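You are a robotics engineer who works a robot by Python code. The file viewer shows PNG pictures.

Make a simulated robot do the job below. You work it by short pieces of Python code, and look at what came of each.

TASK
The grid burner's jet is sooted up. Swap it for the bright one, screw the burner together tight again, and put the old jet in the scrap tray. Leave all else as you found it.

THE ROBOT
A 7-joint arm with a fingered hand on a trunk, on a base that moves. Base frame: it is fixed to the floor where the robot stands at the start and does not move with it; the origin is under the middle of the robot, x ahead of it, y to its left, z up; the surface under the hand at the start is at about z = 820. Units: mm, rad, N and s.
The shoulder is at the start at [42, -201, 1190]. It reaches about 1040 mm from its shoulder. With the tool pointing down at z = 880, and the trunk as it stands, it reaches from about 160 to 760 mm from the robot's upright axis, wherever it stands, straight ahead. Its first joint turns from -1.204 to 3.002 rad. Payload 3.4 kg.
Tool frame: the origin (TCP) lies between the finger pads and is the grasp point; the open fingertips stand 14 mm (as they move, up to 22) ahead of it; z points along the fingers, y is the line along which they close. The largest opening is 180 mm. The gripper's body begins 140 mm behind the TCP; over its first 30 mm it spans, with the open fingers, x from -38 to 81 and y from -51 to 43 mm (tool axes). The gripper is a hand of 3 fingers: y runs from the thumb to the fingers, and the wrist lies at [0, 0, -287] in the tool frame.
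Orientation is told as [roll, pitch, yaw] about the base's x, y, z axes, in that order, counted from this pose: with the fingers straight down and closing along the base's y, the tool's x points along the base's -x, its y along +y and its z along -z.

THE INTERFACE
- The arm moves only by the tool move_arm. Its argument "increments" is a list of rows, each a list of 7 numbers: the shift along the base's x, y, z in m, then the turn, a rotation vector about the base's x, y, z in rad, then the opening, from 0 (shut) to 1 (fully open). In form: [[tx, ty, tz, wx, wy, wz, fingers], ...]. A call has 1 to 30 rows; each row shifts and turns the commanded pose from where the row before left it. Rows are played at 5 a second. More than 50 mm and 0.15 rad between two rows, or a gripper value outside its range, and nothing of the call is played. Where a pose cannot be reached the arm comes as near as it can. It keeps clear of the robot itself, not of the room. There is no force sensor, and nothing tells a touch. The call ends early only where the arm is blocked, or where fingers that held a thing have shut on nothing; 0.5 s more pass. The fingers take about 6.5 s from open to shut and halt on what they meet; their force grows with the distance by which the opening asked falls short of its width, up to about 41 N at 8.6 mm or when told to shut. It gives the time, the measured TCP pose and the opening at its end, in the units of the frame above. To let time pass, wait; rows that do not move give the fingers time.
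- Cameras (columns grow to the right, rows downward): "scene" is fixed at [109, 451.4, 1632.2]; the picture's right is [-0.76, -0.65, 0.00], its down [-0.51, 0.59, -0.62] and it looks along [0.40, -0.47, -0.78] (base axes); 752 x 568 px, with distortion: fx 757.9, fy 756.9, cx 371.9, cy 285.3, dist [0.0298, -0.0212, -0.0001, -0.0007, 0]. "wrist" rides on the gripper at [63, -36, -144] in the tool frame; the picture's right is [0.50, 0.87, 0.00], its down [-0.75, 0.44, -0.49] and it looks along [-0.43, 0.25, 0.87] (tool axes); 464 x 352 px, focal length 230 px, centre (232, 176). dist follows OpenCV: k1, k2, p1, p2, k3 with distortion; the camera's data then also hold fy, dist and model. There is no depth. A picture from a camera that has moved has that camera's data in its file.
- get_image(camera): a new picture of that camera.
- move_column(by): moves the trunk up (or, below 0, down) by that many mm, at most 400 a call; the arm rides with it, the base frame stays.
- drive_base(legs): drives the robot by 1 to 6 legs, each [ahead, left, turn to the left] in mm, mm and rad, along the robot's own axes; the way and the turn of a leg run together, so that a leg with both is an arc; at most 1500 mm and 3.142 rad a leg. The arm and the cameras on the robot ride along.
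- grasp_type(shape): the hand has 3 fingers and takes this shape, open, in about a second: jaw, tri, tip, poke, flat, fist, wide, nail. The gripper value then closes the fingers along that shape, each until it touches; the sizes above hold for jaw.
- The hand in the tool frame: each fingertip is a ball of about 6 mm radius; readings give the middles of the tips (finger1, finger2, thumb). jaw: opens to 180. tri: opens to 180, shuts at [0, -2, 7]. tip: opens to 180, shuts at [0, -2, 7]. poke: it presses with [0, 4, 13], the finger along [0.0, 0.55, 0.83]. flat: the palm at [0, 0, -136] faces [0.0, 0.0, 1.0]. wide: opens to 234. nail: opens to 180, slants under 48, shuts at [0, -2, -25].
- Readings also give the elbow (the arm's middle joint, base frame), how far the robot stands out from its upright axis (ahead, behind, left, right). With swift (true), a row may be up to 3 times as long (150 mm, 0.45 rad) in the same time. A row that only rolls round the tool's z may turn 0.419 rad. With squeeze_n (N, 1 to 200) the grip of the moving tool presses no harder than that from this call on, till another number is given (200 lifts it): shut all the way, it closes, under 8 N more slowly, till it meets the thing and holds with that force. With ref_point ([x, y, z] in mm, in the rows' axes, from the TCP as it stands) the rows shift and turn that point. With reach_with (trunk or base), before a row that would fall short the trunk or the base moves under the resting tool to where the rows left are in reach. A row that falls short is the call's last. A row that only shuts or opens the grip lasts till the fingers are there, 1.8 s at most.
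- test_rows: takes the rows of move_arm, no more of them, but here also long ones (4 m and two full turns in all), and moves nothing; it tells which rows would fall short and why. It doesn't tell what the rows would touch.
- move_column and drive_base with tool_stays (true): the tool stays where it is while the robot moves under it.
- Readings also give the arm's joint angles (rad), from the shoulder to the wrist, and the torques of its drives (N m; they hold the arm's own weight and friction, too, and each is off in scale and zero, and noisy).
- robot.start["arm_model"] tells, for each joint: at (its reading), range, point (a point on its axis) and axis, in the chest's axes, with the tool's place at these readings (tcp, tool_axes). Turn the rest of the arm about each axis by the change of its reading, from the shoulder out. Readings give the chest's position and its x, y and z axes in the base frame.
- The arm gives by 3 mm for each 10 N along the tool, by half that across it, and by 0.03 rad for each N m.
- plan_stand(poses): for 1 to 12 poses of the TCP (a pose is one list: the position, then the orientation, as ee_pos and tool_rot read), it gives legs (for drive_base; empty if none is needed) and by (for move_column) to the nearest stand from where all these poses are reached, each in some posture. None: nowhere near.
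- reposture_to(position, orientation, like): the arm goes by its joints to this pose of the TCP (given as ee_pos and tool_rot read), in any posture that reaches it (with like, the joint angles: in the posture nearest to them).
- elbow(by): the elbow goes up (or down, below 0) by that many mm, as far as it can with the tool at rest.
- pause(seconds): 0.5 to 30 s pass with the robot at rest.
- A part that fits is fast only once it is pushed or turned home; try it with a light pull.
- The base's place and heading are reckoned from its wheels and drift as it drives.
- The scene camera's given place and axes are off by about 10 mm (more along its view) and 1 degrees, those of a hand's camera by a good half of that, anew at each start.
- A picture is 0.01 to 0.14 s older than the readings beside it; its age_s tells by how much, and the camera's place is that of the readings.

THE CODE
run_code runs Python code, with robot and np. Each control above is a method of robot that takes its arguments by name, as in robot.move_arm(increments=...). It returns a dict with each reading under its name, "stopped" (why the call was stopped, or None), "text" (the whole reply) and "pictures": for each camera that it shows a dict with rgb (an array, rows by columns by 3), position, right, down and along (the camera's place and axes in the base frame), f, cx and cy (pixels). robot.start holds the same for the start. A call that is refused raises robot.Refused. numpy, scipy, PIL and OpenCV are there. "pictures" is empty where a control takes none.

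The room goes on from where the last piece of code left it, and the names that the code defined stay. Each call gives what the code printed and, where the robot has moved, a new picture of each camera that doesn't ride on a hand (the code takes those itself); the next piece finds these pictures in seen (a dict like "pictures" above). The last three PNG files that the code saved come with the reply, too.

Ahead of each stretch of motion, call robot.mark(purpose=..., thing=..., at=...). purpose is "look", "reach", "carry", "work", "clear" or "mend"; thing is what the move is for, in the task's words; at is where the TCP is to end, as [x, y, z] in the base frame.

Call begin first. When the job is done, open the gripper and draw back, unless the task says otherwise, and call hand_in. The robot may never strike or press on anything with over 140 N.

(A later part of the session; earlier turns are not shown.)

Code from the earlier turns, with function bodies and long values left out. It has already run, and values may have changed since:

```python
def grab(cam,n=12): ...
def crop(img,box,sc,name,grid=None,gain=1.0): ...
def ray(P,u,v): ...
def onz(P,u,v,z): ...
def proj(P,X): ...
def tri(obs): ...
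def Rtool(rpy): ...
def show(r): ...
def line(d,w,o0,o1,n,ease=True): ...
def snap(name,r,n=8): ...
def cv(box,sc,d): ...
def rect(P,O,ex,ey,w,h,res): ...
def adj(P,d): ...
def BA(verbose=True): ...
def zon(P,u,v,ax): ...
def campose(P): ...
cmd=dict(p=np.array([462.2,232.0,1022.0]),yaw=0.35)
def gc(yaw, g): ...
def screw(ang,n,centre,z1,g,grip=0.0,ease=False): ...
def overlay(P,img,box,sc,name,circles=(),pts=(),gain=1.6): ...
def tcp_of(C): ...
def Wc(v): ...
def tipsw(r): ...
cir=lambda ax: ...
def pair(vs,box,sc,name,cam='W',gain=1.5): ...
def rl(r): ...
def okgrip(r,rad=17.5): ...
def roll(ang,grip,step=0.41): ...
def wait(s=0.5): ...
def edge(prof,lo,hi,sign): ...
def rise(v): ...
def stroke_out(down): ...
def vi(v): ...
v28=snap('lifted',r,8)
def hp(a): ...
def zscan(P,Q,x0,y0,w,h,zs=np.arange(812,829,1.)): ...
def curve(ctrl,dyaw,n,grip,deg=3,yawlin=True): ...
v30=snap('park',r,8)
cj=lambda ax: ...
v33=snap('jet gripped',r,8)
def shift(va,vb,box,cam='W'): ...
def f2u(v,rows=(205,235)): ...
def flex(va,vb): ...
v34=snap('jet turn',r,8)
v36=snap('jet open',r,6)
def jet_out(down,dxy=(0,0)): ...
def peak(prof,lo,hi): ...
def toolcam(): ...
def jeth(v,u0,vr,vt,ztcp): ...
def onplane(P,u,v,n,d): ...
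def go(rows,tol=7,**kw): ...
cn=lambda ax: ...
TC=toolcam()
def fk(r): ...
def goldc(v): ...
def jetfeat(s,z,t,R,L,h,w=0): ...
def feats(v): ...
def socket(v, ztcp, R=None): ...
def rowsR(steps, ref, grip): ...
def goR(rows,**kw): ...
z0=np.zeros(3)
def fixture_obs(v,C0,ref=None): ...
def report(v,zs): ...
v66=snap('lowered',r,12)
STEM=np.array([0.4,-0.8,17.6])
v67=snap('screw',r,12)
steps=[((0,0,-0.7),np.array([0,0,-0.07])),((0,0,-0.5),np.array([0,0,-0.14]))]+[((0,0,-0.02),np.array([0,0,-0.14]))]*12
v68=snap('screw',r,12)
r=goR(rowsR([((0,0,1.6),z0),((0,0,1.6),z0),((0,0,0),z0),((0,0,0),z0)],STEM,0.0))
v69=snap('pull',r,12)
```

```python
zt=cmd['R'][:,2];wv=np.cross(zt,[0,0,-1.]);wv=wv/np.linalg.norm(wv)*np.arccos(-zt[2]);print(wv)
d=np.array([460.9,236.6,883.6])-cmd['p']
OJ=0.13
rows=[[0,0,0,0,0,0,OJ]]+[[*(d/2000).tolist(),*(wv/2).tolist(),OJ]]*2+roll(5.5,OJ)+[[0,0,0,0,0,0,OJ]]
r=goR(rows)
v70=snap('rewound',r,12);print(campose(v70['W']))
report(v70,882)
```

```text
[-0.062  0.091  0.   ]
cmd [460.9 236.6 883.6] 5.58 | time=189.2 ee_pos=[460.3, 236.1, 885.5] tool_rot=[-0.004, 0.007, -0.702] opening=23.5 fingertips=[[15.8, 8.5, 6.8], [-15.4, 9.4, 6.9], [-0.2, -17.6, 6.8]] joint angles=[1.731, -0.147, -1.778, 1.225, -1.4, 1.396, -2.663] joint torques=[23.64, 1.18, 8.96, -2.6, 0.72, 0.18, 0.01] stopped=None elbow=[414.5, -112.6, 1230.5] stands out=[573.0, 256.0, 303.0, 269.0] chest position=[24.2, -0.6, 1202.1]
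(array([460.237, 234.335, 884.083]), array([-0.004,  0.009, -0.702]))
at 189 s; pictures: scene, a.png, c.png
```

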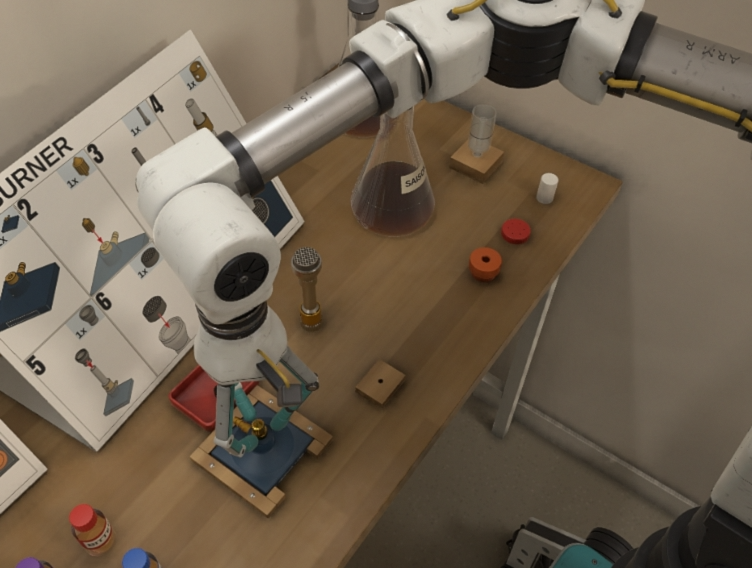

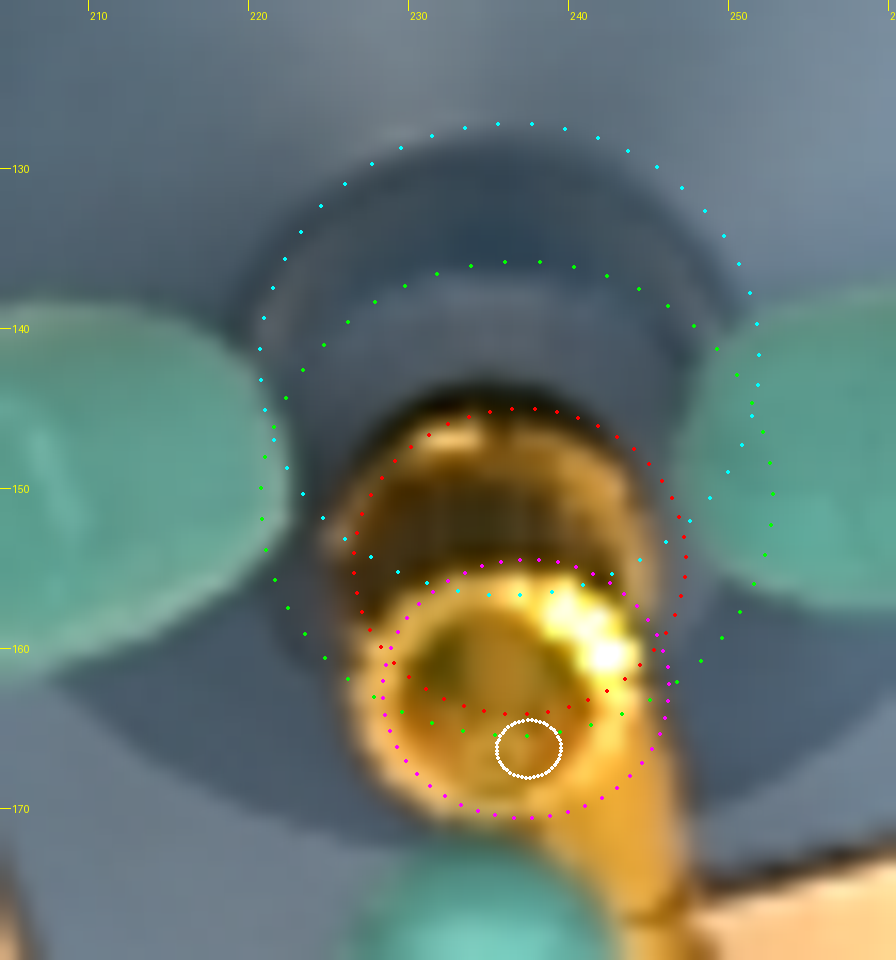

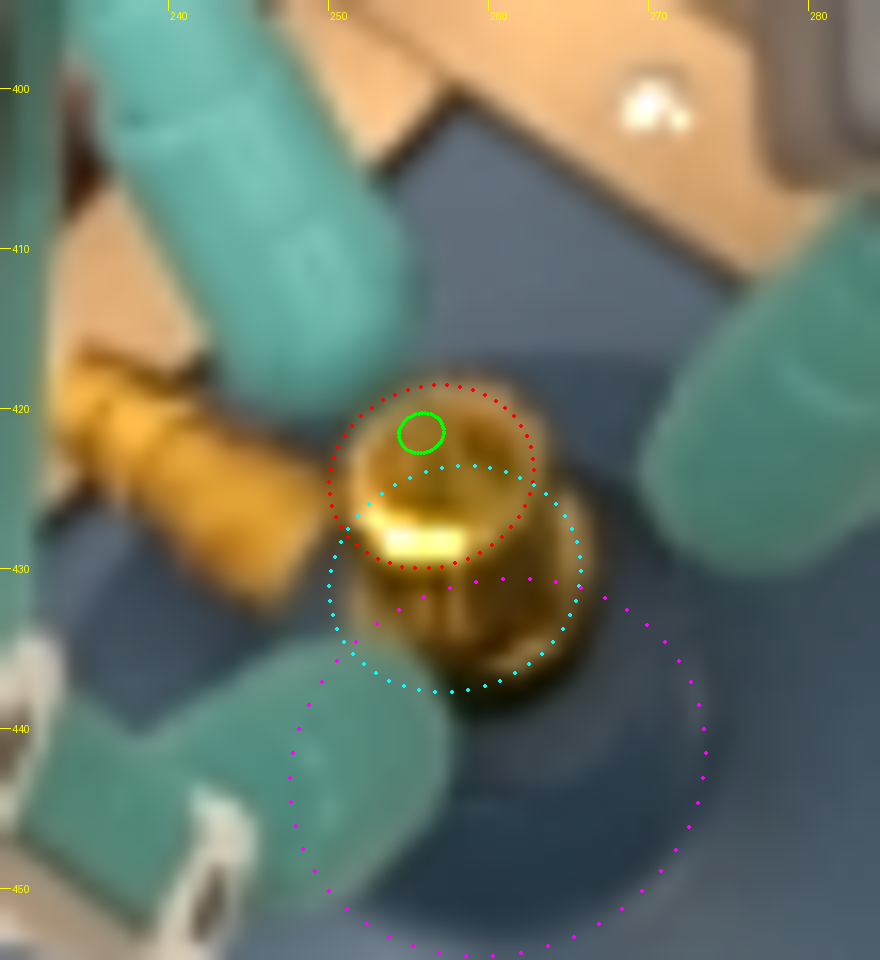

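```python
def F2(v): return round(f2u(v,(225,260)),2)
def jet_in(ang=5.5):
    r=goR([[0,0,0,0,0,0,0.0]],squeeze_n=4.5);print(rl(r))
    va=snap('grip',r,4)
    assert okgrip(r,10.5)
    h=(ang-0.28)/2
    r=goR(line([0,0,-0.6],[0,0,-0.14],None,0.0,1,ease=False)+roll(-h,0.0,0.3)+line([0,0,-0.4],[0,0,-0.14],None,0.0,1,ease=False)+roll(-h,0.0,0.3));print(rl(r))
    vb=snap('turn',r,8);print('f2',F2(va),F2(vb),campose(vb['W']))
    return r,va,vb
def rewind(ang,op,d=(0,0,0)):
    r=goR([[0,0,0,0,0,0,op],[d[0]/1000,d[1]/1000,d[2]/1000,0,0,0.14,op]]+roll(ang-0.14,op)+[[0,0,0,0,0,0,op]])
    v=snap('rewound',r,10);print(campose(v['W']));return r,v
r,v71,v72=jet_in()
assert okgrip(r,10.5)
r,v73=rewind(5.5,OJ,(0,0,-0.4))
r,v74,v75=jet_in()
pair([v70,v72,v73,v75],(212,122,257,182),8,'b.png',gain=2.0)
pair([v70,v72,v73,v75],(237,405,282,460),8,'c.png','S',gain=2.0)
```

```text
cmd [460.9 236.6 883.6] 5.58 | time=190.5 ee_pos=[460.3, 235.9, 885.2] tool_rot=[-0.004, 0.007, -0.704] opening=9.3 fingertips=[[10.4, 6.1, 7.9], [-10.1, 6.1, 7.5], [-0.1, -10.1, 6.7]] joint angles=[1.731, -0.147, -1.78, 1.225, -1.4, 1.396, -2.662] joint torques=[24.74, 0.72, 8.83, -2.22, 0.89, -0.07, 0.05] stopped=None elbow=[414.5, -112.6, 1230.5] stands out=[573.0, 256.0, 299.0, 269.0] chest position=[24.2, -0.7, 1202.1]
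('radial', array([12.056, 11.797, 10.1  ]), 'lateral', array([ 0.083, -0.233, -0.1  ]), 'z', array([7.9, 7.5, 6.7]))
cmd [460.9 236.6 882.6] 0.08 | time=195.1 ee_pos=[460.7, 236.7, 884.7] tool_rot=[-0.002, 0.007, 0.076] opening=9.9 fingertips=[[10.4, 6.1, 7.9], [-10.1, 6.1, 7.5], [-0.1, -10.1, 6.7]] joint angles=[2.025, -0.246, -2.175, 1.26, -0.929, 1.094, 2.719] joint torques=[23.38, 3.87, 6.96, -5.82, 0.82, -0.27, 0.02] stopped=None elbow=[385.9, -80.9, 1321.4] stands out=[576.0, 256.0, 283.0, 274.0] chest position=[23.8, -0.5, 1200.0]
('radial', array([12.056, 11.797, 10.1  ]), 'lateral', array([ 0.083, -0.233, -0.1  ]), 'z', array([7.9, 7.5, 6.7]))
f2 235.42 235.74 (array([460.984, 235.495, 883.448]), array([-0.002,  0.006,  0.078]))
cmd [460.9 236.6 882.2] 5.58 | time=199.8 ee_pos=[460.5, 236.0, 883.1] tool_rot=[-0.007, 0.01, -0.7] opening=22.9 fingertips=[[15.5, 8.6, 6.6], [-15.1, 9.6, 7.3], [-0.2, -19.0, 7.3]] joint angles=[1.719, -0.147, -1.763, 1.22, -1.415, 1.41, -2.669] joint torques=[23.82, 0.13, 8.7, -2.88, 0.84, 0.15, -0.1] stopped=None elbow=[416.0, -112.8, 1225.1] stands out=[574.0, 256.0, 303.0, 269.0] chest position=[25.0, -1.2, 1201.7]
(array([460.466, 235.541, 882.765]), array([-0.007,  0.009, -0.699]))
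cmd [460.9 236.6 882.2] 5.58 | time=200.8 ee_pos=[460.4, 235.8, 882.8] tool_rot=[-0.007, 0.006, -0.702] opening=10.8 fingertips=[[9.8, 6.3, 7.0], [-9.9, 4.7, 7.6], [0.2, -11.3, 7.3]] joint angles=[1.719, -0.147, -1.765, 1.22, -1.415, 1.41, -2.667] joint torques=[24.24, 0.59, 8.84, -2.31, 0.65, -0.07, 0.02] stopped=None elbow=[418.7, -112.3, 1225.7] stands out=[574.0, 256.0, 299.0, 269.0] chest position=[25.1, -1.2, 1201.6]
('radial', array([11.637, 10.923, 11.3  ]), 'lateral', array([0.556, 0.88 , 0.2  ]), 'z', array([7. , 7.6, 7.3]))
cmd [460.9 236.6 881.2] 0.08 | time=205.4 ee_pos=[461.1, 236.2, 883.1] tool_rot=[-0.001, 0.003, 0.08] opening=10.4 fingertips=[[9.8, 6.3, 7.0], [-9.9, 4.7, 7.6], [0.2, -11.3, 7.3]] joint angles=[2.014, -0.246, -2.171, 1.26, -0.941, 1.093, 2.723] joint torques=[22.78, 4.43, 6.2, -4.99, 1.09, 0.07, 0.06] stopped=None elbow=[386.6, -80.1, 1318.4] stands out=[575.0, 256.0, 283.0, 273.0] chest position=[25.1, -1.1, 1201.7]
('radial', array([11.637, 10.923, 11.3  ]), 'lateral', array([0.556, 0.88 , 0.2  ]), 'z', array([7. , 7.6, 7.3]))
f2 235.26 235.27 (array([460.562, 234.712, 882.852]), array([-0.004,  0.003,  0.08 ]))
at 205 s; pictures: scene, b.png, c.png
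```

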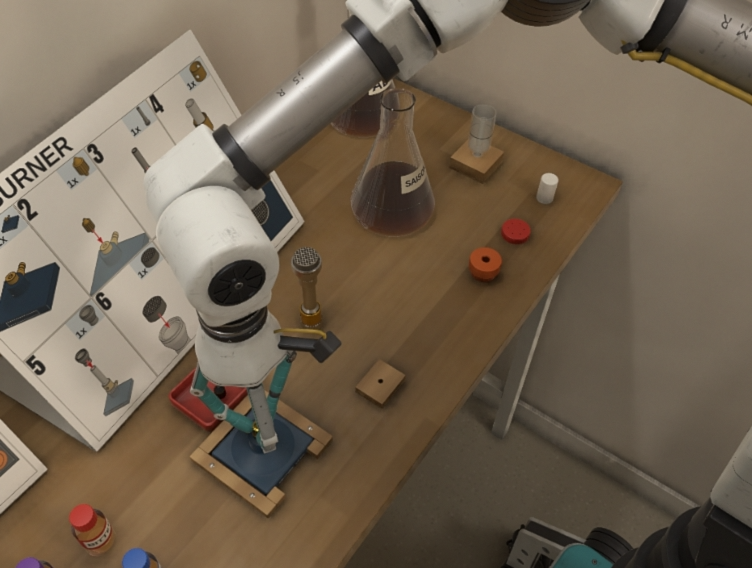

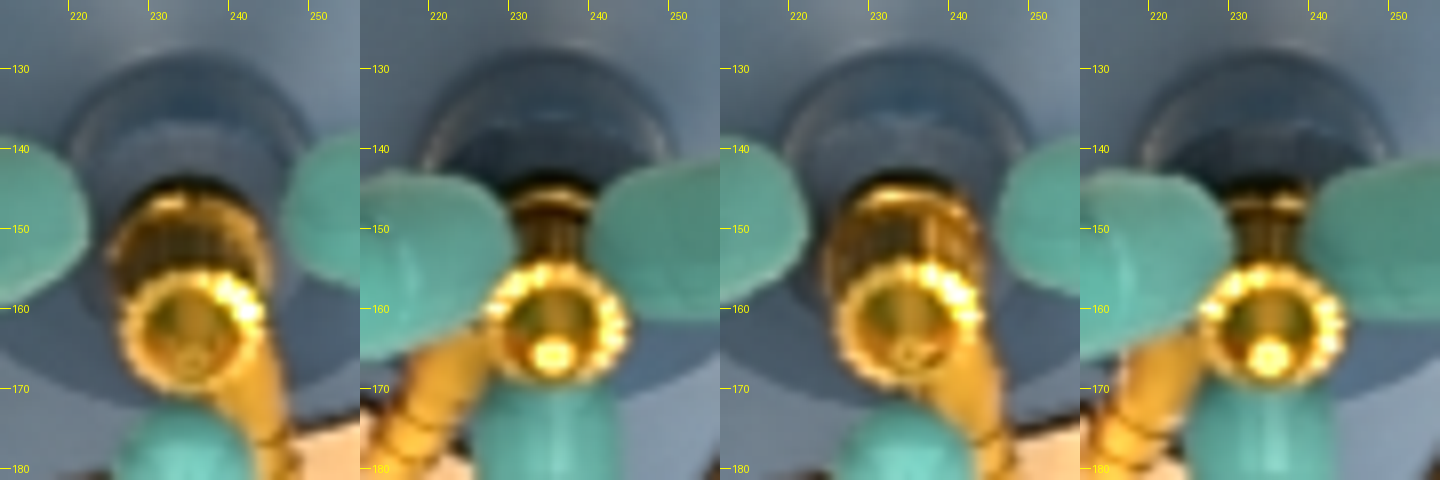

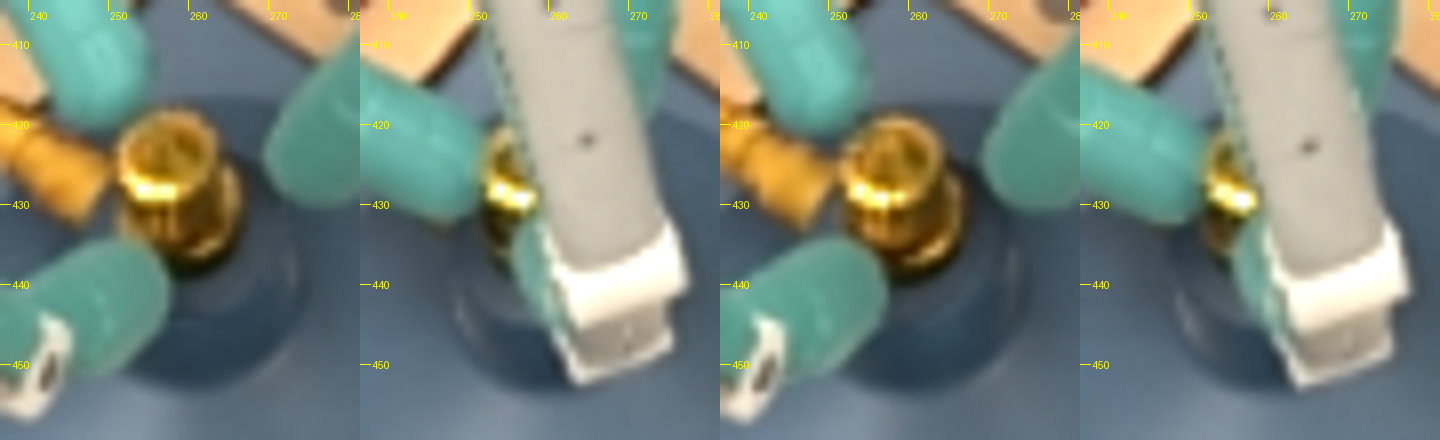

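```python
r,v76=rewind(5.5,OJ,(0,0,0.1))
r=goR([[0,0,0,0,0,0,0.0]],squeeze_n=4.5);print(rl(r))
v77=snap('grip',r,6);f0=F2(v77)
def GC(v):
    I=v['W']['rgb'];g=((I[...,0]-I[...,2])/(I.mean(2)+15))[160:165].mean(0)
    return round((edge(g,221,231,1)+edge(g,239,248,-1))/2,2)
print(f0,GC(v77));seg=[v77]
for i in range(4):
    r=goR(roll(-1.2,0.0,0.25));v=snap('turn',r,6);seg.append(v);print(rl(r),'f2',F2(v),GC(v));flex(v77,v)
    if F2(v)-f0>0.9 or not okgrip(r,10.5): break
pair(seg,(212,122,257,202),6,'b.png',gain=2.0)
pair([v70,v73,v76],(237,405,282,460),10,'c.png','S',gain=2.0)
```

```text
cmd [460.9 236.6 881.3] 5.58 | time=210.1 ee_pos=[460.7, 235.9, 883.4] tool_rot=[-0.004, 0.01, -0.698] opening=23.1 fingertips=[[15.1, 8.8, 6.9], [-15.9, 9.6, 6.9], [-0.4, -17.8, 6.7]] joint angles=[1.726, -0.147, -1.777, 1.222, -1.403, 1.398, -2.667] joint torques=[23.92, 0.91, 8.63, -2.29, 0.84, 0.13, -0.02] stopped=None elbow=[413.8, -114.2, 1227.6] stands out=[574.0, 256.0, 303.0, 269.0] chest position=[25.0, -1.3, 1201.6]
(array([459.585, 234.781, 884.195]), array([-0.008,  0.008, -0.7  ]))
cmd [460.9 236.6 881.3] 5.58 | time=211.4 ee_pos=[460.6, 236.1, 883.0] tool_rot=[-0.008, 0.009, -0.702] opening=9.7 fingertips=[[9.6, 6.1, 8.4], [-9.9, 5.9, 6.9], [-0.1, -10.9, 6.3]] joint angles=[1.726, -0.147, -1.777, 1.222, -1.403, 1.398, -2.667] joint torques=[24.27, 0.83, 8.19, -3.28, 0.59, 0.15, -0.01] stopped=None elbow=[416.0, -112.9, 1229.1] stands out=[574.0, 256.0, 299.0, 269.0] chest position=[24.9, -1.2, 1201.6]
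('radial', array([11.364, 11.523, 10.9  ]), 'lateral', array([ 0.483, -0.159, -0.1  ]), 'z', array([8.4, 6.9, 6.3]))
235.37 235.31
cmd [460.9 236.6 881.3] 4.38 | time=213.0 ee_pos=[460.7, 236.4, 883.2] tool_rot=[-0.004, 0.005, -1.9] opening=9.1 fingertips=[[9.9, 5.4, 8.3], [-9.9, 5.9, 6.9], [-0.1, -10.9, 6.3]] joint angles=[1.754, -0.148, -1.812, 1.234, -1.37, 1.363, -1.466] joint torques=[24.72, 1.06, 8.56, -2.92, 0.54, 0.01, 0.04] stopped=None elbow=[415.0, -112.1, 1238.0] stands out=[572.0, 256.0, 332.0, 269.0] chest position=[24.9, -1.2, 1201.6]
('radial', array([11.273, 11.523, 10.9  ]), 'lateral', array([-0.274, -0.159, -0.1  ]), 'z', array([8.3, 6.9, 6.3])) f2 235.22 234.8
f1 (array([-0.625, -0.625]), 0.91) thumb (array([-0.5  ,  0.125]), 0.92) f2 -0.15
cmd [460.9 236.6 881.3] 3.18 | time=214.5 ee_pos=[460.7, 236.5, 883.1] tool_rot=[-0.005, 0.003, -3.1] opening=9.1 fingertips=[[9.9, 5.4, 8.3], [-10.2, 5.2, 6.3], [-0.1, -10.9, 6.3]] joint angles=[1.805, -0.159, -1.876, 1.244, -1.304, 1.309, -0.271] joint torques=[24.96, 1.09, 7.74, -2.39, 0.97, 0.26, 0.02] stopped=None elbow=[411.2, -108.4, 1252.5] stands out=[570.0, 256.0, 303.0, 269.0] chest position=[25.2, -0.7, 1201.1]
('radial', array([11.273, 11.433, 10.9  ]), 'lateral', array([-0.274,  0.597, -0.1  ]), 'z', array([8.3, 6.3, 6.3])) f2 234.93 234.38
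f1 (array([-0.75 , -0.125]), 0.83) thumb (array([-0.5  ,  0.125]), 0.75) f2 -0.44
cmd [460.9 236.6 881.3] 1.98 | time=216.0 ee_pos=[461.0, 236.4, 883.0] tool_rot=[-0.006, -0.001, 1.985] opening=9.2 fingertips=[[9.9, 5.4, 8.3], [-10.2, 5.2, 6.3], [-0.1, -10.9, 6.3]] joint angles=[1.862, -0.178, -1.957, 1.244, -1.215, 1.25, 0.909] joint torques=[25.34, 1.73, 8.21, -4.3, 0.92, -0.05, 0.05] stopped=None elbow=[405.2, -103.8, 1270.5] stands out=[571.0, 256.0, 281.0, 270.0] chest position=[23.9, -1.3, 1200.3]
('radial', array([11.273, 11.433, 10.9  ]), 'lateral', array([-0.274,  0.597, -0.1  ]), 'z', array([8.3, 6.3, 6.3])) f2 234.83 234.82
f1 (array([-0.625, -0.125]), 0.86) thumb (array([-0.125,  0.625]), 0.75) f2 -0.54
cmd [460.9 236.6 881.3] 0.78 | time=217.5 ee_pos=[460.8, 236.1, 882.8] tool_rot=[-0.001, 0.005, 0.785] opening=9.2 fingertips=[[10.1, 4.5, 8.5], [-9.2, 7.0, 7.6], [-0.1, -10.9, 6.3]] joint angles=[1.953, -0.213, -2.075, 1.25, -1.061, 1.168, 2.061] joint torques=[23.65, 2.95, 7.51, -4.47, 1.15, 0.11, 0.11] stopped=None elbow=[397.1, -93.1, 1296.7] stands out=[574.0, 256.0, 300.0, 272.0] chest position=[25.1, -0.1, 1199.3]
('radial', array([10.997, 11.467, 10.9  ]), 'lateral', array([-1.153, -1.462, -0.1  ]), 'z', array([8.5, 7.6, 6.3])) f2 236.57 234.73
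f1 (array([-1.375, -1.   ]), 0.98) thumb (array([-0.125,  0.25 ]), 0.98) f2 1.2
at 217 s; pictures: scene, b.png, c.png
```

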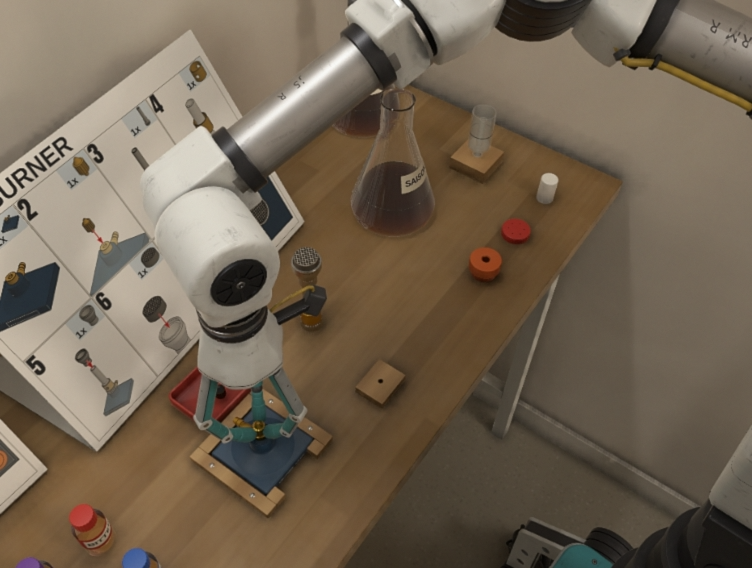

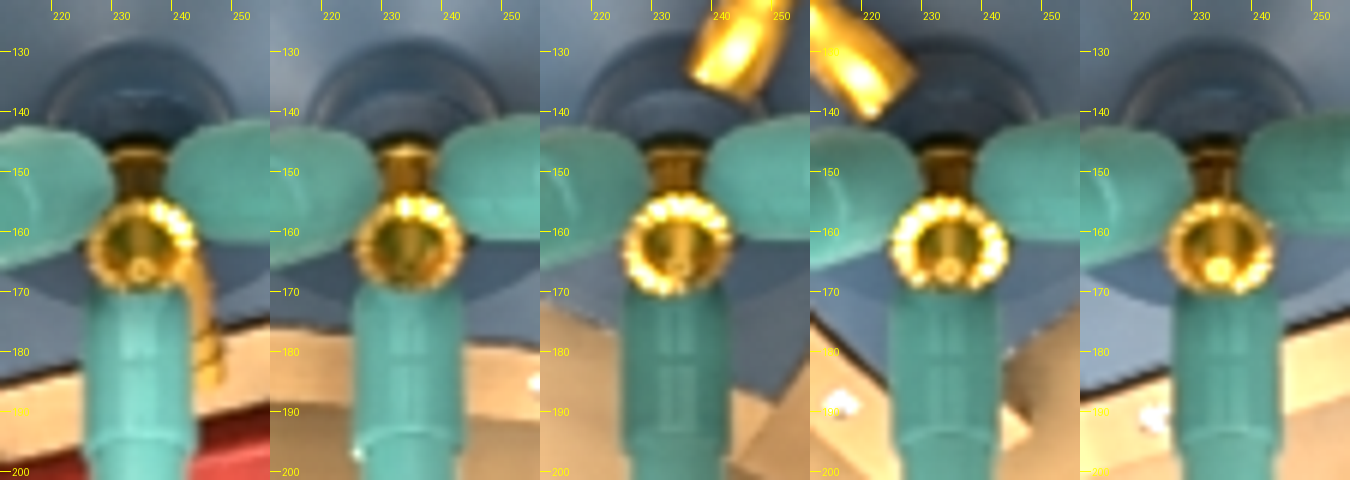

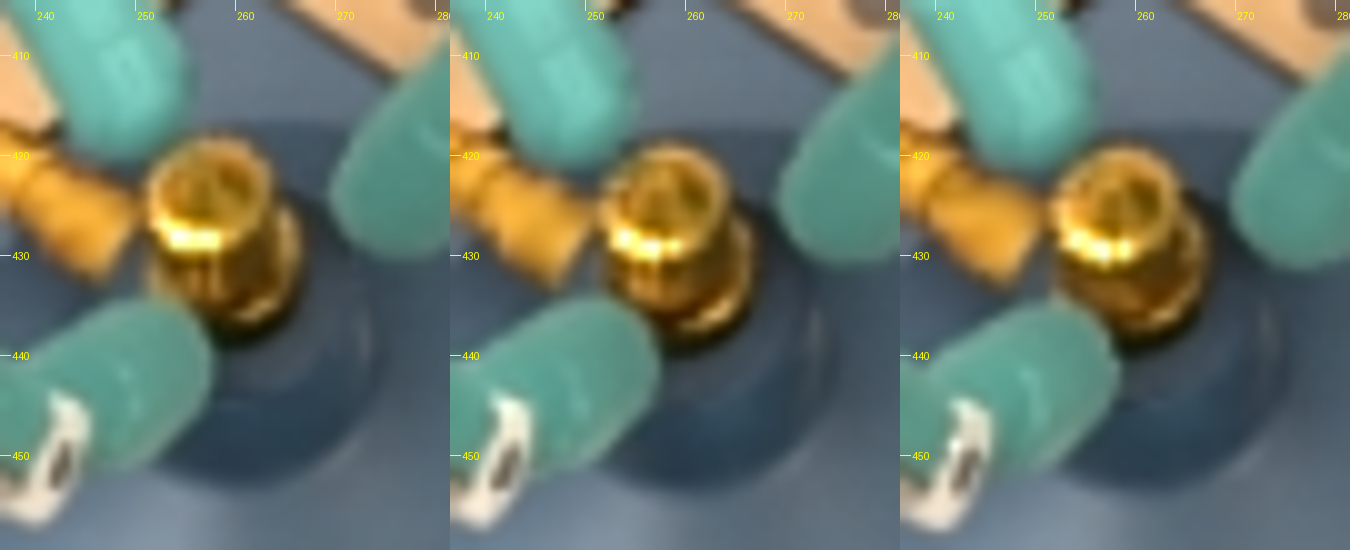

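```python
print('old jet just before it broke loose',F2(v34)-234.9,F2(v33)-234.2)
seg=[seg[-1]]
for i in range(3):
    r=goR(([[0,0,0,0,0,0,0.0]] if i==0 else [])+roll(-0.22,0.0,0.08),squeeze_n=10);v=snap('tighten',r,8);seg.append(v);print(rl(r),'f2',F2(v),GC(v));flex(v77,v)
    if F2(v)-GC(v)>4.3 or not okgrip(r,10.5): break
pair(seg,(212,132,257,192),8,'b.png',gain=1.6)
```

```text
old jet just before it broke loose -1.7300000000000182 1.2300000000000182
cmd [460.9 236.6 881.3] 0.56 | time=219.6 ee_pos=[461.3, 236.8, 882.3] tool_rot=[0.001, 0.008, 0.564] opening=9.4 fingertips=[[9.3, 3.1, 7.1], [-8.4, 6.2, 7.7], [-0.4, -9.7, 6.3]] joint angles=[1.965, -0.225, -2.096, 1.244, -1.031, 1.155, 2.271] joint torques=[24.43, 2.97, 9.14, -5.38, 1.17, -0.15, 0.11] stopped=None elbow=[393.5, -85.5, 1301.4] stands out=[575.0, 256.0, 298.0, 272.0] chest position=[25.1, -0.2, 1199.3]
('radial', array([ 9.604, 10.374,  9.7  ]), 'lateral', array([-1.965, -1.169, -0.4  ]), 'z', array([7.1, 7.7, 6.3])) f2 236.0 235.02
f1 (array([-2.  , -0.25]), 0.9) thumb (array([1. , 0.5]), 0.85) f2 0.63
cmd [460.9 236.6 881.3] 0.34 | time=220.7 ee_pos=[461.5, 236.4, 882.8] tool_rot=[0.001, 0.007, 0.347] opening=9.2 fingertips=[[9.3, 3.1, 7.1], [-10.5, 2.9, 6.6], [0.4, -8.8, 6.0]] joint angles=[1.981, -0.229, -2.119, 1.25, -1.002, 1.138, 2.475] joint torques=[24.19, 4.96, 8.62, -6.41, 1.21, -0.42, 0.03] stopped=None elbow=[393.8, -87.2, 1305.8] stands out=[576.0, 256.0, 290.0, 273.0] chest position=[25.1, -0.2, 1199.3]
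('radial', array([ 9.604, 10.543,  8.8  ]), 'lateral', array([-1.965,  2.739,  0.4  ]), 'z', array([7.1, 6.6, 6. ])) f2 232.38 236.23
f1 (array([-1.75,  0.  ]), 0.81) thumb (array([1.375, 1.   ]), 0.55) f2 -2.99
cmd [460.9 236.6 881.3] 0.12 | time=222.0 ee_pos=[461.3, 236.4, 882.8] tool_rot=[-0.003, 0.007, 0.129] opening=9.0 fingertips=[[9.3, 3.1, 7.1], [-10.7, 5.1, 7.2], [0.4, -8.8, 6.0]] joint angles=[1.998, -0.239, -2.143, 1.251, -0.97, 1.121, 2.684] joint torques=[23.59, 3.35, 8.45, -5.09, 1.58, -0.48, 0.14] stopped=None elbow=[392.7, -83.5, 1313.6] stands out=[576.0, 256.0, 284.0, 273.0] chest position=[25.2, -0.6, 1199.3]
('radial', array([ 9.604, 11.816,  8.8  ]), 'lateral', array([-1.965,  0.933,  0.4  ]), 'z', array([7.1, 7.2, 6. ])) f2 234.4 236.24
f1 (array([-1.875, -0.5  ]), 0.84) thumb (array([1. , 0.5]), 0.64) f2 -0.97
at 222 s; pictures: scene, b.png
```

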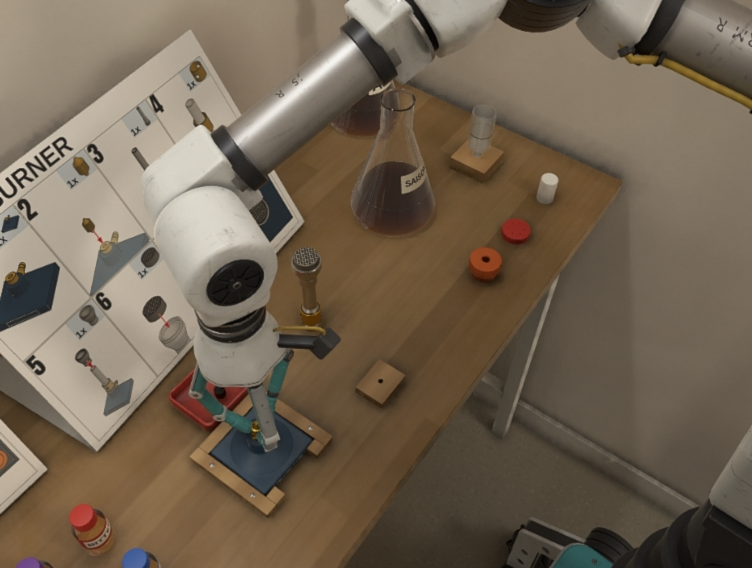

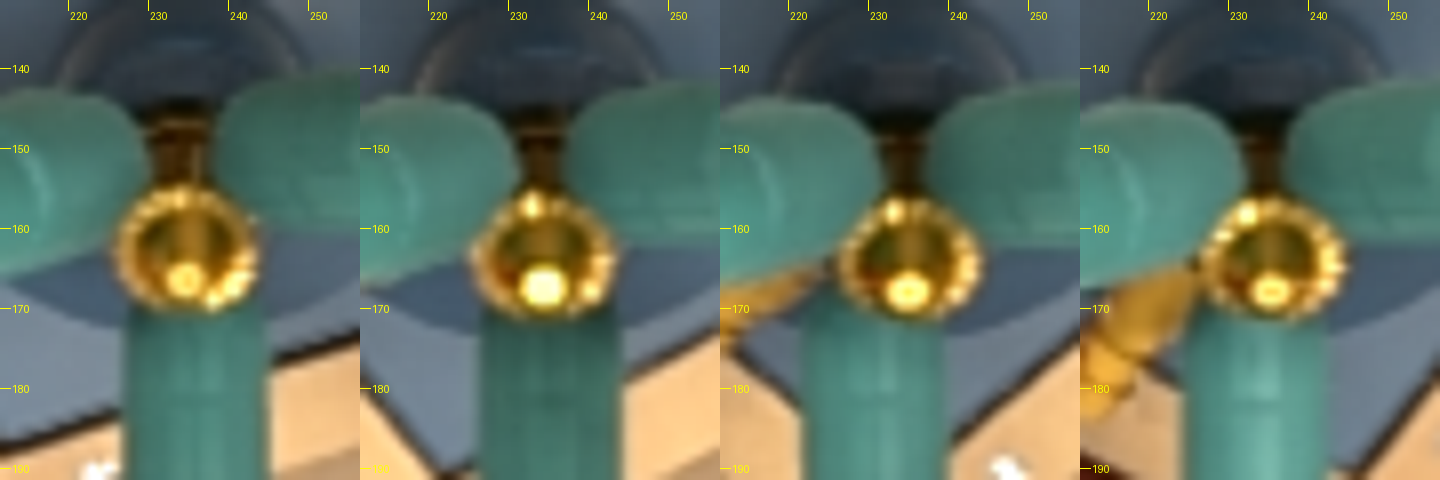

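```python
r,v78=rewind(1.3,OJ,(0,0,0))
r=goR([[0,0,0,0,0,0,0.0]],squeeze_n=10);print(rl(r))
v79=snap('grip',r,8);print(F2(v79),GC(v79));seg=[v79];last=0
for a in (0.35,0.2,0.2,0.2):
    r=goR(roll(-a,0.0,0.09));v=snap('tighten',r,8);seg.append(v);print(rl(r),'f2',F2(v),GC(v));flex(v79,v)
    fl=F2(v)-GC(v)
    if fl>3.8 or fl<last-0.7 or not okgrip(r,10.5): break
    last=fl
pair(seg,(212,132,257,192),6.5,'b.png',gain=1.6)
pair([v36,v78],(212,132,257,182),15,'a.png',gain=2.2)
```

```text
cmd [460.9 236.6 881.3] 1.42 | time=224.6 ee_pos=[460.2, 236.7, 883.5] tool_rot=[-0.002, 0.003, 1.427] opening=23.9 fingertips=[[16.3, 8.5, 7.8], [-16.1, 9.6, 7.2], [-0.6, -17.7, 7.6]] joint angles=[1.892, -0.197, -2.007, 1.237, -1.154, 1.218, 1.449] joint torques=[23.87, 2.38, 7.65, -4.53, 0.9, 0.21, 0.07] stopped=None elbow=[400.6, -98.4, 1281.8] stands out=[572.0, 256.0, 304.0, 271.0] chest position=[24.7, -1.0, 1202.4]
(array([460.985, 236.157, 883.251]), array([-0.002,  0.004,  1.425]))
cmd [460.9 236.6 881.3] 1.42 | time=226.0 ee_pos=[460.5, 236.4, 883.2] tool_rot=[-0.003, 0.003, 1.425] opening=9.5 fingertips=[[8.0, 5.5, 6.6], [-8.7, 6.6, 6.9], [0.1, -11.0, 7.1]] joint angles=[1.892, -0.199, -2.007, 1.237, -1.154, 1.218, 1.45] joint torques=[23.79, 2.11, 8.17, -3.34, 1.16, 0.01, 0.0] stopped=None elbow=[400.6, -98.4, 1281.8] stands out=[572.0, 256.0, 299.0, 271.0] chest position=[24.9, -1.2, 1202.4]
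('radial', array([ 9.678, 10.834, 11.   ]), 'lateral', array([ 0.763, -1.366,  0.1  ]), 'z', array([6.6, 6.9, 7.1]))
235.54 233.85
cmd [460.9 236.6 881.3] 1.07 | time=227.4 ee_pos=[460.4, 236.7, 883.2] tool_rot=[-0.004, 0.003, 1.075] opening=8.9 fingertips=[[9.0, 2.8, 6.6], [-7.7, 5.8, 6.7], [0.1, -11.0, 7.1]] joint angles=[1.915, -0.208, -2.037, 1.239, -1.119, 1.197, 1.791] joint torques=[23.58, 3.0, 6.64, -4.11, 0.93, 0.64, 0.13] stopped=None elbow=[399.7, -93.6, 1287.6] stands out=[572.0, 256.0, 302.0, 271.0] chest position=[25.0, -0.8, 1202.4]
('radial', array([ 9.194,  9.568, 11.   ]), 'lateral', array([-2.075, -1.173,  0.1  ]), 'z', array([6.6, 6.7, 7.1])) f2 236.63 233.9
f1 (array([-1.125, -1.875]), 0.94) thumb (array([ 0.   , -0.625]), 0.64) f2 1.09
cmd [460.9 236.6 881.3] 0.87 | time=228.7 ee_pos=[460.3, 235.6, 883.4] tool_rot=[-0.004, 0.006, 0.876] opening=8.8 fingertips=[[7.9, 1.8, 7.6], [-9.2, 6.8, 7.3], [0.1, -11.0, 7.1]] joint angles=[1.925, -0.213, -2.054, 1.241, -1.098, 1.185, 1.981] joint torques=[23.54, 2.65, 7.87, -5.82, 0.75, -0.38, 0.04] stopped=None elbow=[396.8, -93.8, 1291.7] stands out=[572.0, 256.0, 302.0, 272.0] chest position=[24.6, -1.2, 1202.4]
('radial', array([ 7.741, 11.367, 11.   ]), 'lateral', array([-2.391, -1.289,  0.1  ]), 'z', array([7.6, 7.3, 7.1])) f2 236.93 233.55
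f1 (array([-2.5, -1.5]), 0.92) thumb (array([ 0.5  , -0.125]), 0.87) f2 1.39
cmd [460.9 236.6 881.3] 0.67 | time=230.0 ee_pos=[460.3, 235.4, 883.4] tool_rot=[0.003, 0.003, 0.676] opening=8.7 fingertips=[[7.9, 1.8, 7.6], [-8.7, 8.5, 7.1], [-1.1, -9.7, 6.7]] joint angles=[1.953, -0.218, -2.089, 1.248, -1.049, 1.154, 2.164] joint torques=[24.11, 4.08, 7.55, -6.49, 0.6, -0.71, 0.16] stopped=None elbow=[395.9, -92.3, 1304.1] stands out=[573.0, 256.0, 300.0, 272.0] chest position=[22.9, -1.0, 1200.2]
('radial', array([ 7.741, 11.784,  9.7  ]), 'lateral', array([-2.391, -3.011, -1.1  ]), 'z', array([7.6, 7.1, 6.7])) f2 238.06 233.64
f1 (array([-2.625, -1.25 ]), 0.94) thumb (array([ 0.875, -0.125]), 0.92) f2 2.52
at 230 s; pictures: scene, b.png, a.png
```

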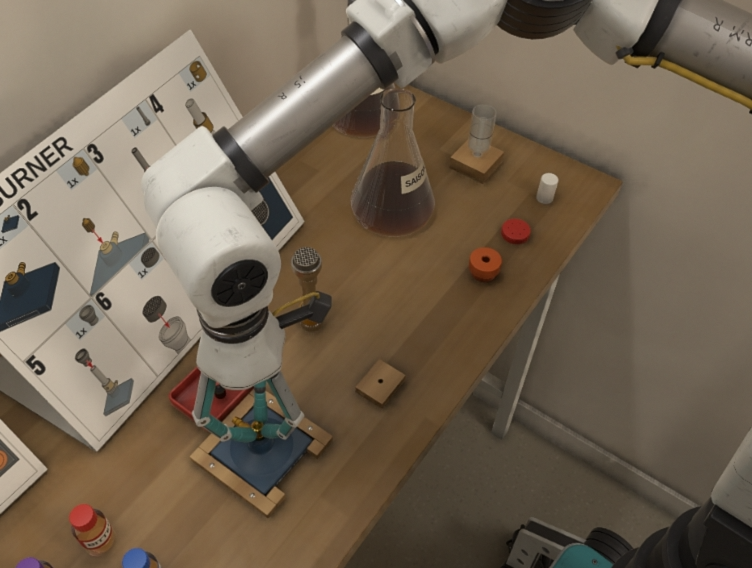

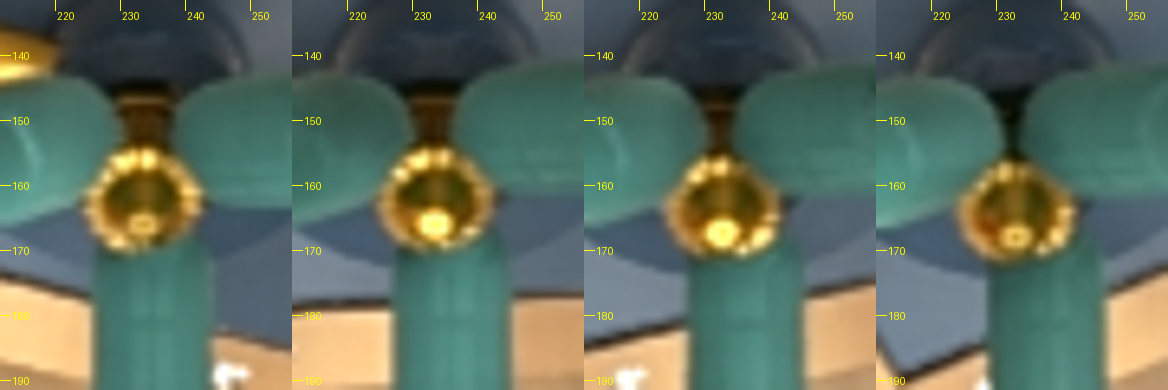

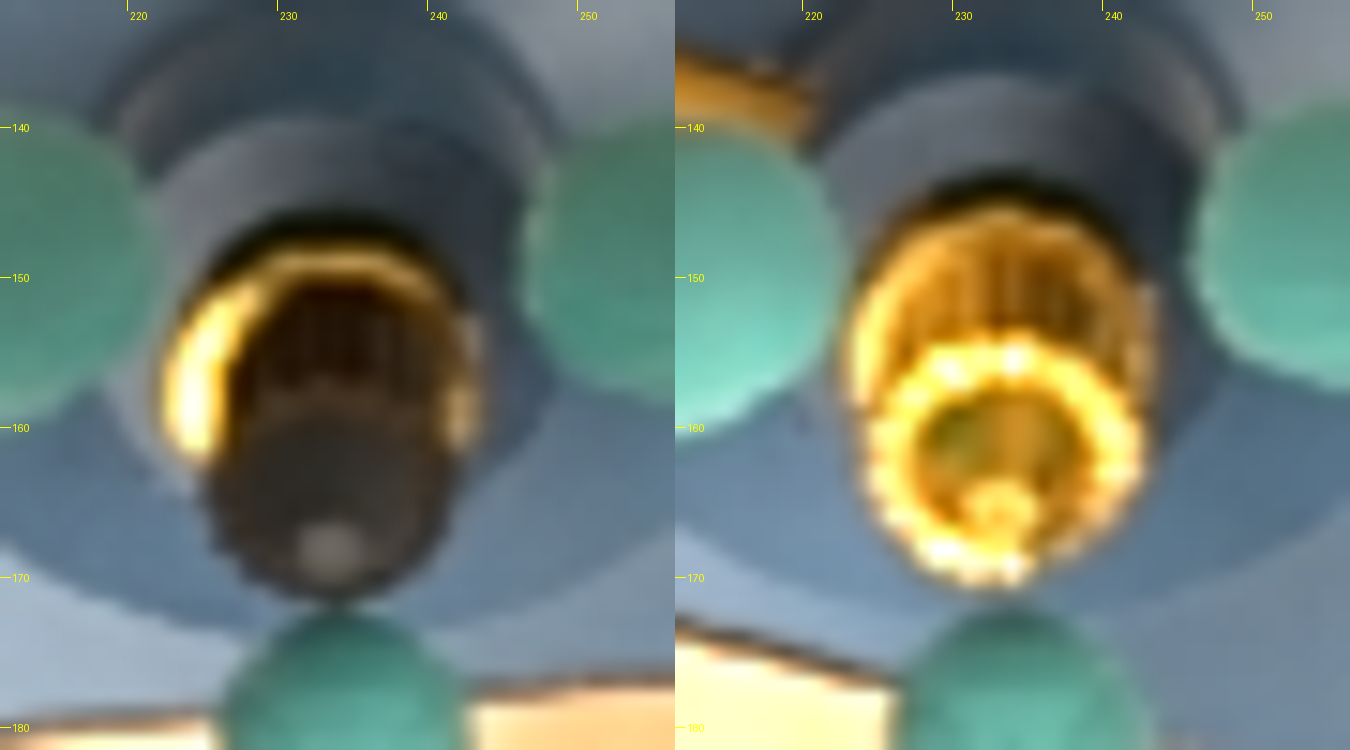

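```python
robot.mark(purpose='clear',thing='bright jet',at=[461,236,920])
r=goR([[0,0,0,0,0,0,0.15]])
v80=snap('jet done',r,12)
robot.mark(purpose='reach',thing='burner barrel',at=[545.5,70,835])
cmd['p']=np.array([460.6,236.3,882.9])
rows,X=curve([(460.6,236.3,920),(475,205,985),(525,110,1008),(545.5,70,1003),(545.5,70,960),(545.5,70,900),(545.5,70,850)],3.2-cmd['yaw'],24,0.34)
print(np.round(X[9:19]))
r=goR(rows)
v81=snap('at barrel',r,12);print(campose(v81['W']))
cb=lambda ax,z0:[((*ax,z0+33),13.6),((*ax,z0+11),14.5),((*ax,z0),14.5),((*ax,z0+133),14.3)]
overlay(Wc(v81),v81['W']['rgb'],(170,110,300,340),5,'a.png',cb([545.5,70],819.7),tipsw(r))
pair([v30,v81],(240,412,278,458),18,'c.png','S',gain=1.5)
pair([v33,v36,v80],(217,132,252,177),13,'b.png',gain=1.5)
```

```text
cmd [460.9 236.6 881.3] 0.67 | time=231.3 ee_pos=[460.7, 236.0, 883.1] tool_rot=[0.003, 0.003, 0.673] opening=27.5 fingertips=[[18.2, 10.0, 7.3], [-17.0, 11.2, 6.7], [0.4, -20.1, 6.7]] joint angles=[1.953, -0.22, -2.089, 1.244, -1.049, 1.155, 2.166] joint torques=[23.29, 3.58, 7.2, -4.02, 0.84, 0.18, 0.0] stopped=None elbow=[395.9, -92.3, 1304.1] stands out=[574.0, 256.0, 305.0, 272.0] chest position=[23.3, -0.6, 1200.2]
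[[ 487.  183.  983.]
 [ 497.  163.  992.]
 [ 508.  141.  999.]
 [ 520.  119. 1003.]
 [ 532.   96. 1005.]
 [ 543.   76.  995.]
 [ 545.   70.  972.]
 [ 546.   70.  949.]
 [ 546.   70.  927.]
 [ 546.   70.  908.]]
cmd [545.5  70.  850. ] 3.2 | time=236.6 ee_pos=[545.8, 70.6, 850.2] tool_rot=[-0.004, 0.001, -3.081] opening=61.2 fingertips=[[32.1, 17.9, 7.6], [-32.4, 19.2, 6.8], [0.6, -36.6, 7.9]] joint angles=[1.744, 0.208, -1.904, 1.363, -1.401, 1.288, -0.517] joint torques=[25.46, -0.29, 9.29, -2.95, 0.67, 0.21, 0.0] stopped=None elbow=[418.9, -251.4, 1233.5] stands out=[657.0, 256.0, 238.0, 333.0] chest position=[24.0, -1.8, 1202.9]
(array([546.679,  68.515, 850.584]), array([-0.004,  0.001, -3.082]))
at 237 s; pictures: scene, a.png, c.png, b.png
```

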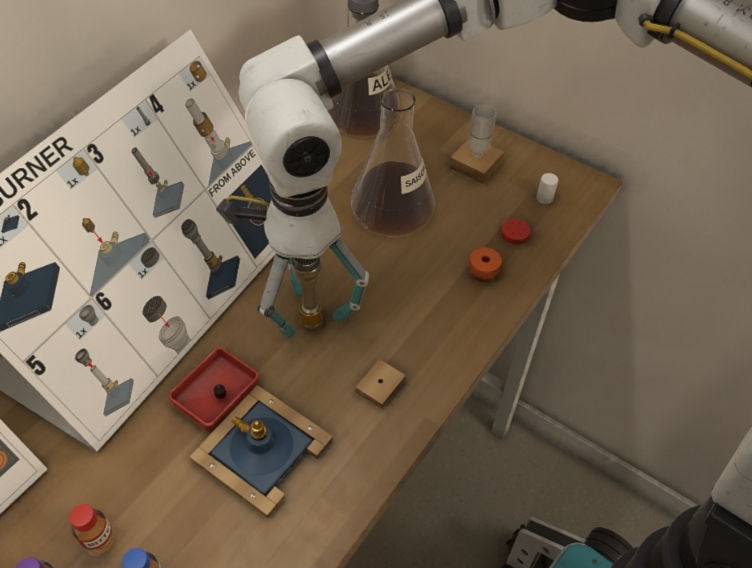

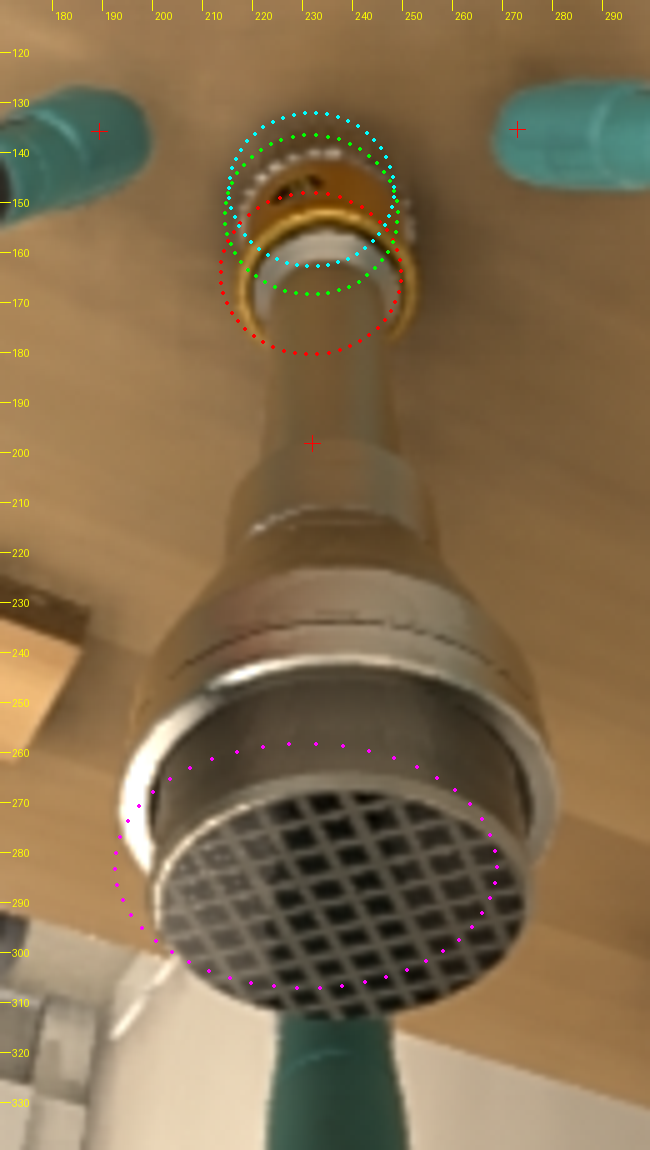

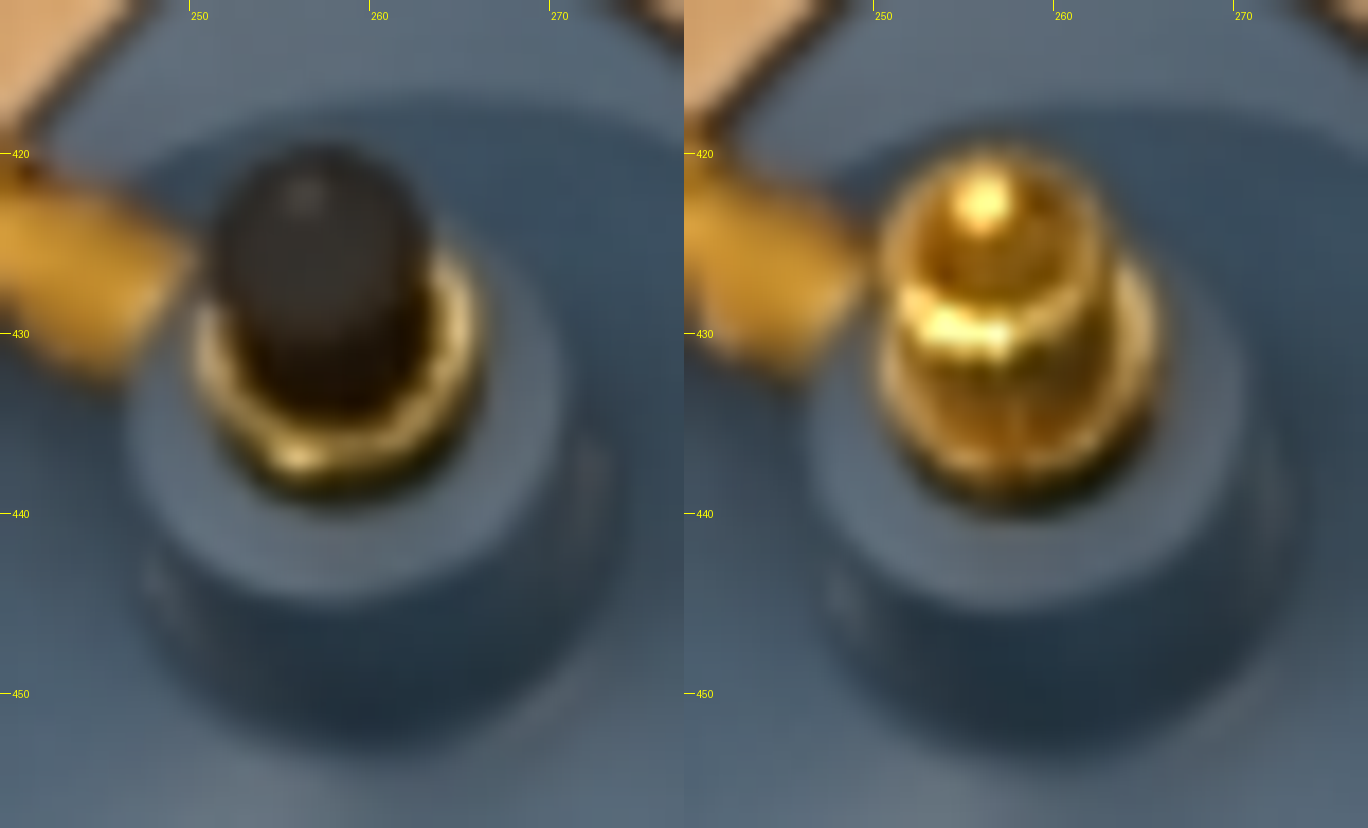

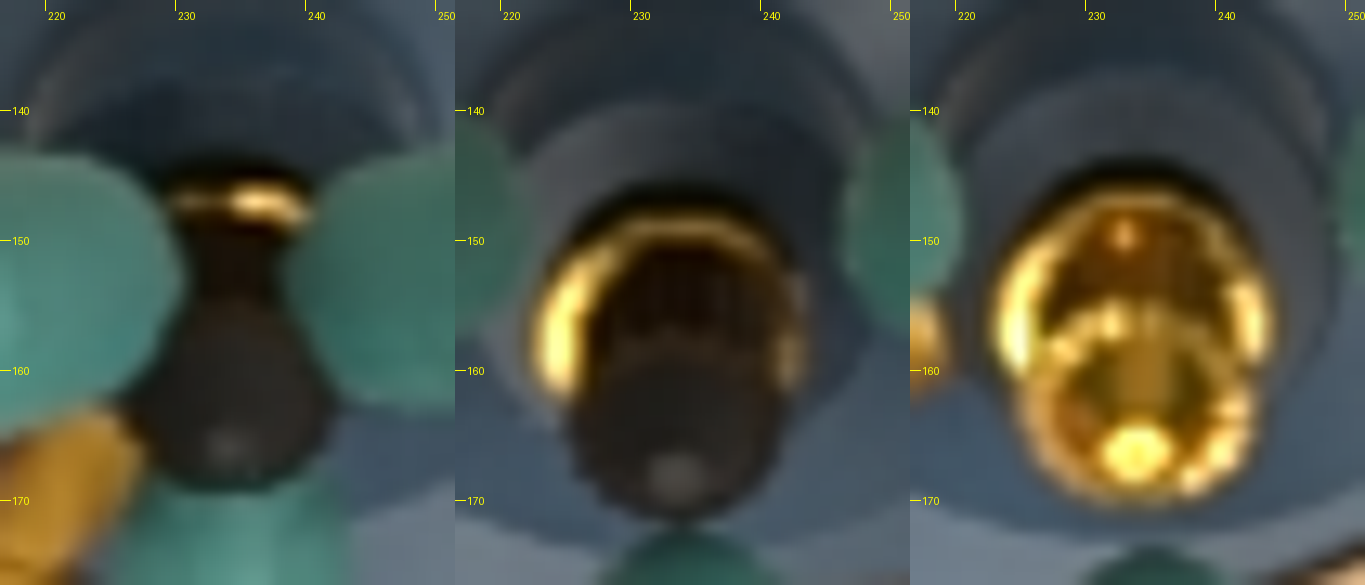

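```python
Rr=Rtool(r['tool_rot'])
c1=Rr@onz(TC,235.0,167.0,850.3-852.7);c2=Rr@onz(TC,237.6,287.3,850.3-952.7);print(c1,c2)
d=np.r_[(c1[:2]+c2[:2])/2*0.7,834.9-850.2]
assert np.linalg.norm(d[:2])<2.5
r=goR(line(d,[0,0,0],0.34,0.21,6)+[[0,0,0,0,0,0,0.21]])
v82=snap('round nut',r,8);print(campose(v82['W']))
r=goR([[0,0,0,0,0,0,0.0]],squeeze_n=11);print(rl(r))
v83=snap('barrel gripped',r,10)
pair([v82,v83,v28],(180,120,295,352),4.2,'a.png')
```

```text
[-1.175 -1.554  2.393] [ -0.664  -1.39  102.395]
cmd [544.856  68.97  834.7  ] 3.2 | time=238.2 ee_pos=[544.0, 68.3, 834.7] tool_rot=[-0.002, 0.001, -3.081] opening=37.8 fingertips=[[20.9, 12.2, 7.0], [-22.0, 11.9, 7.1], [-0.1, -24.9, 7.1]] joint angles=[1.723, 0.208, -1.915, 1.363, -1.417, 1.271, -0.513] joint torques=[25.59, -0.31, 8.8, -2.03, 0.87, 0.04, 0.05] stopped=None elbow=[421.7, -251.2, 1224.2] stands out=[655.0, 256.0, 238.0, 334.0] chest position=[24.0, -1.8, 1202.9]
(array([543.262,  67.985, 835.444]), array([-0.001,  0.002, -3.081]))
cmd [544.856  68.97  834.7  ] 3.2 | time=239.6 ee_pos=[544.2, 68.2, 834.3] tool_rot=[-0.002, 0.001, -3.083] opening=25.5 fingertips=[[16.0, 9.4, 6.6], [-14.8, 8.7, 6.5], [-0.6, -18.4, 6.8]] joint angles=[1.723, 0.208, -1.915, 1.363, -1.417, 1.271, -0.513] joint torques=[26.23, 0.36, 9.17, -2.45, 0.8, 0.17, 0.01] stopped=None elbow=[421.1, -249.1, 1223.9] stands out=[656.0, 256.0, 238.0, 334.0] chest position=[24.0, -1.8, 1202.9]
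('radial', array([18.556, 17.167, 18.4  ]), 'lateral', array([ 0.14 , -0.134, -0.6  ]), 'z', array([6.6, 6.5, 6.8]))
at 240 s; pictures: scene, a.png
```

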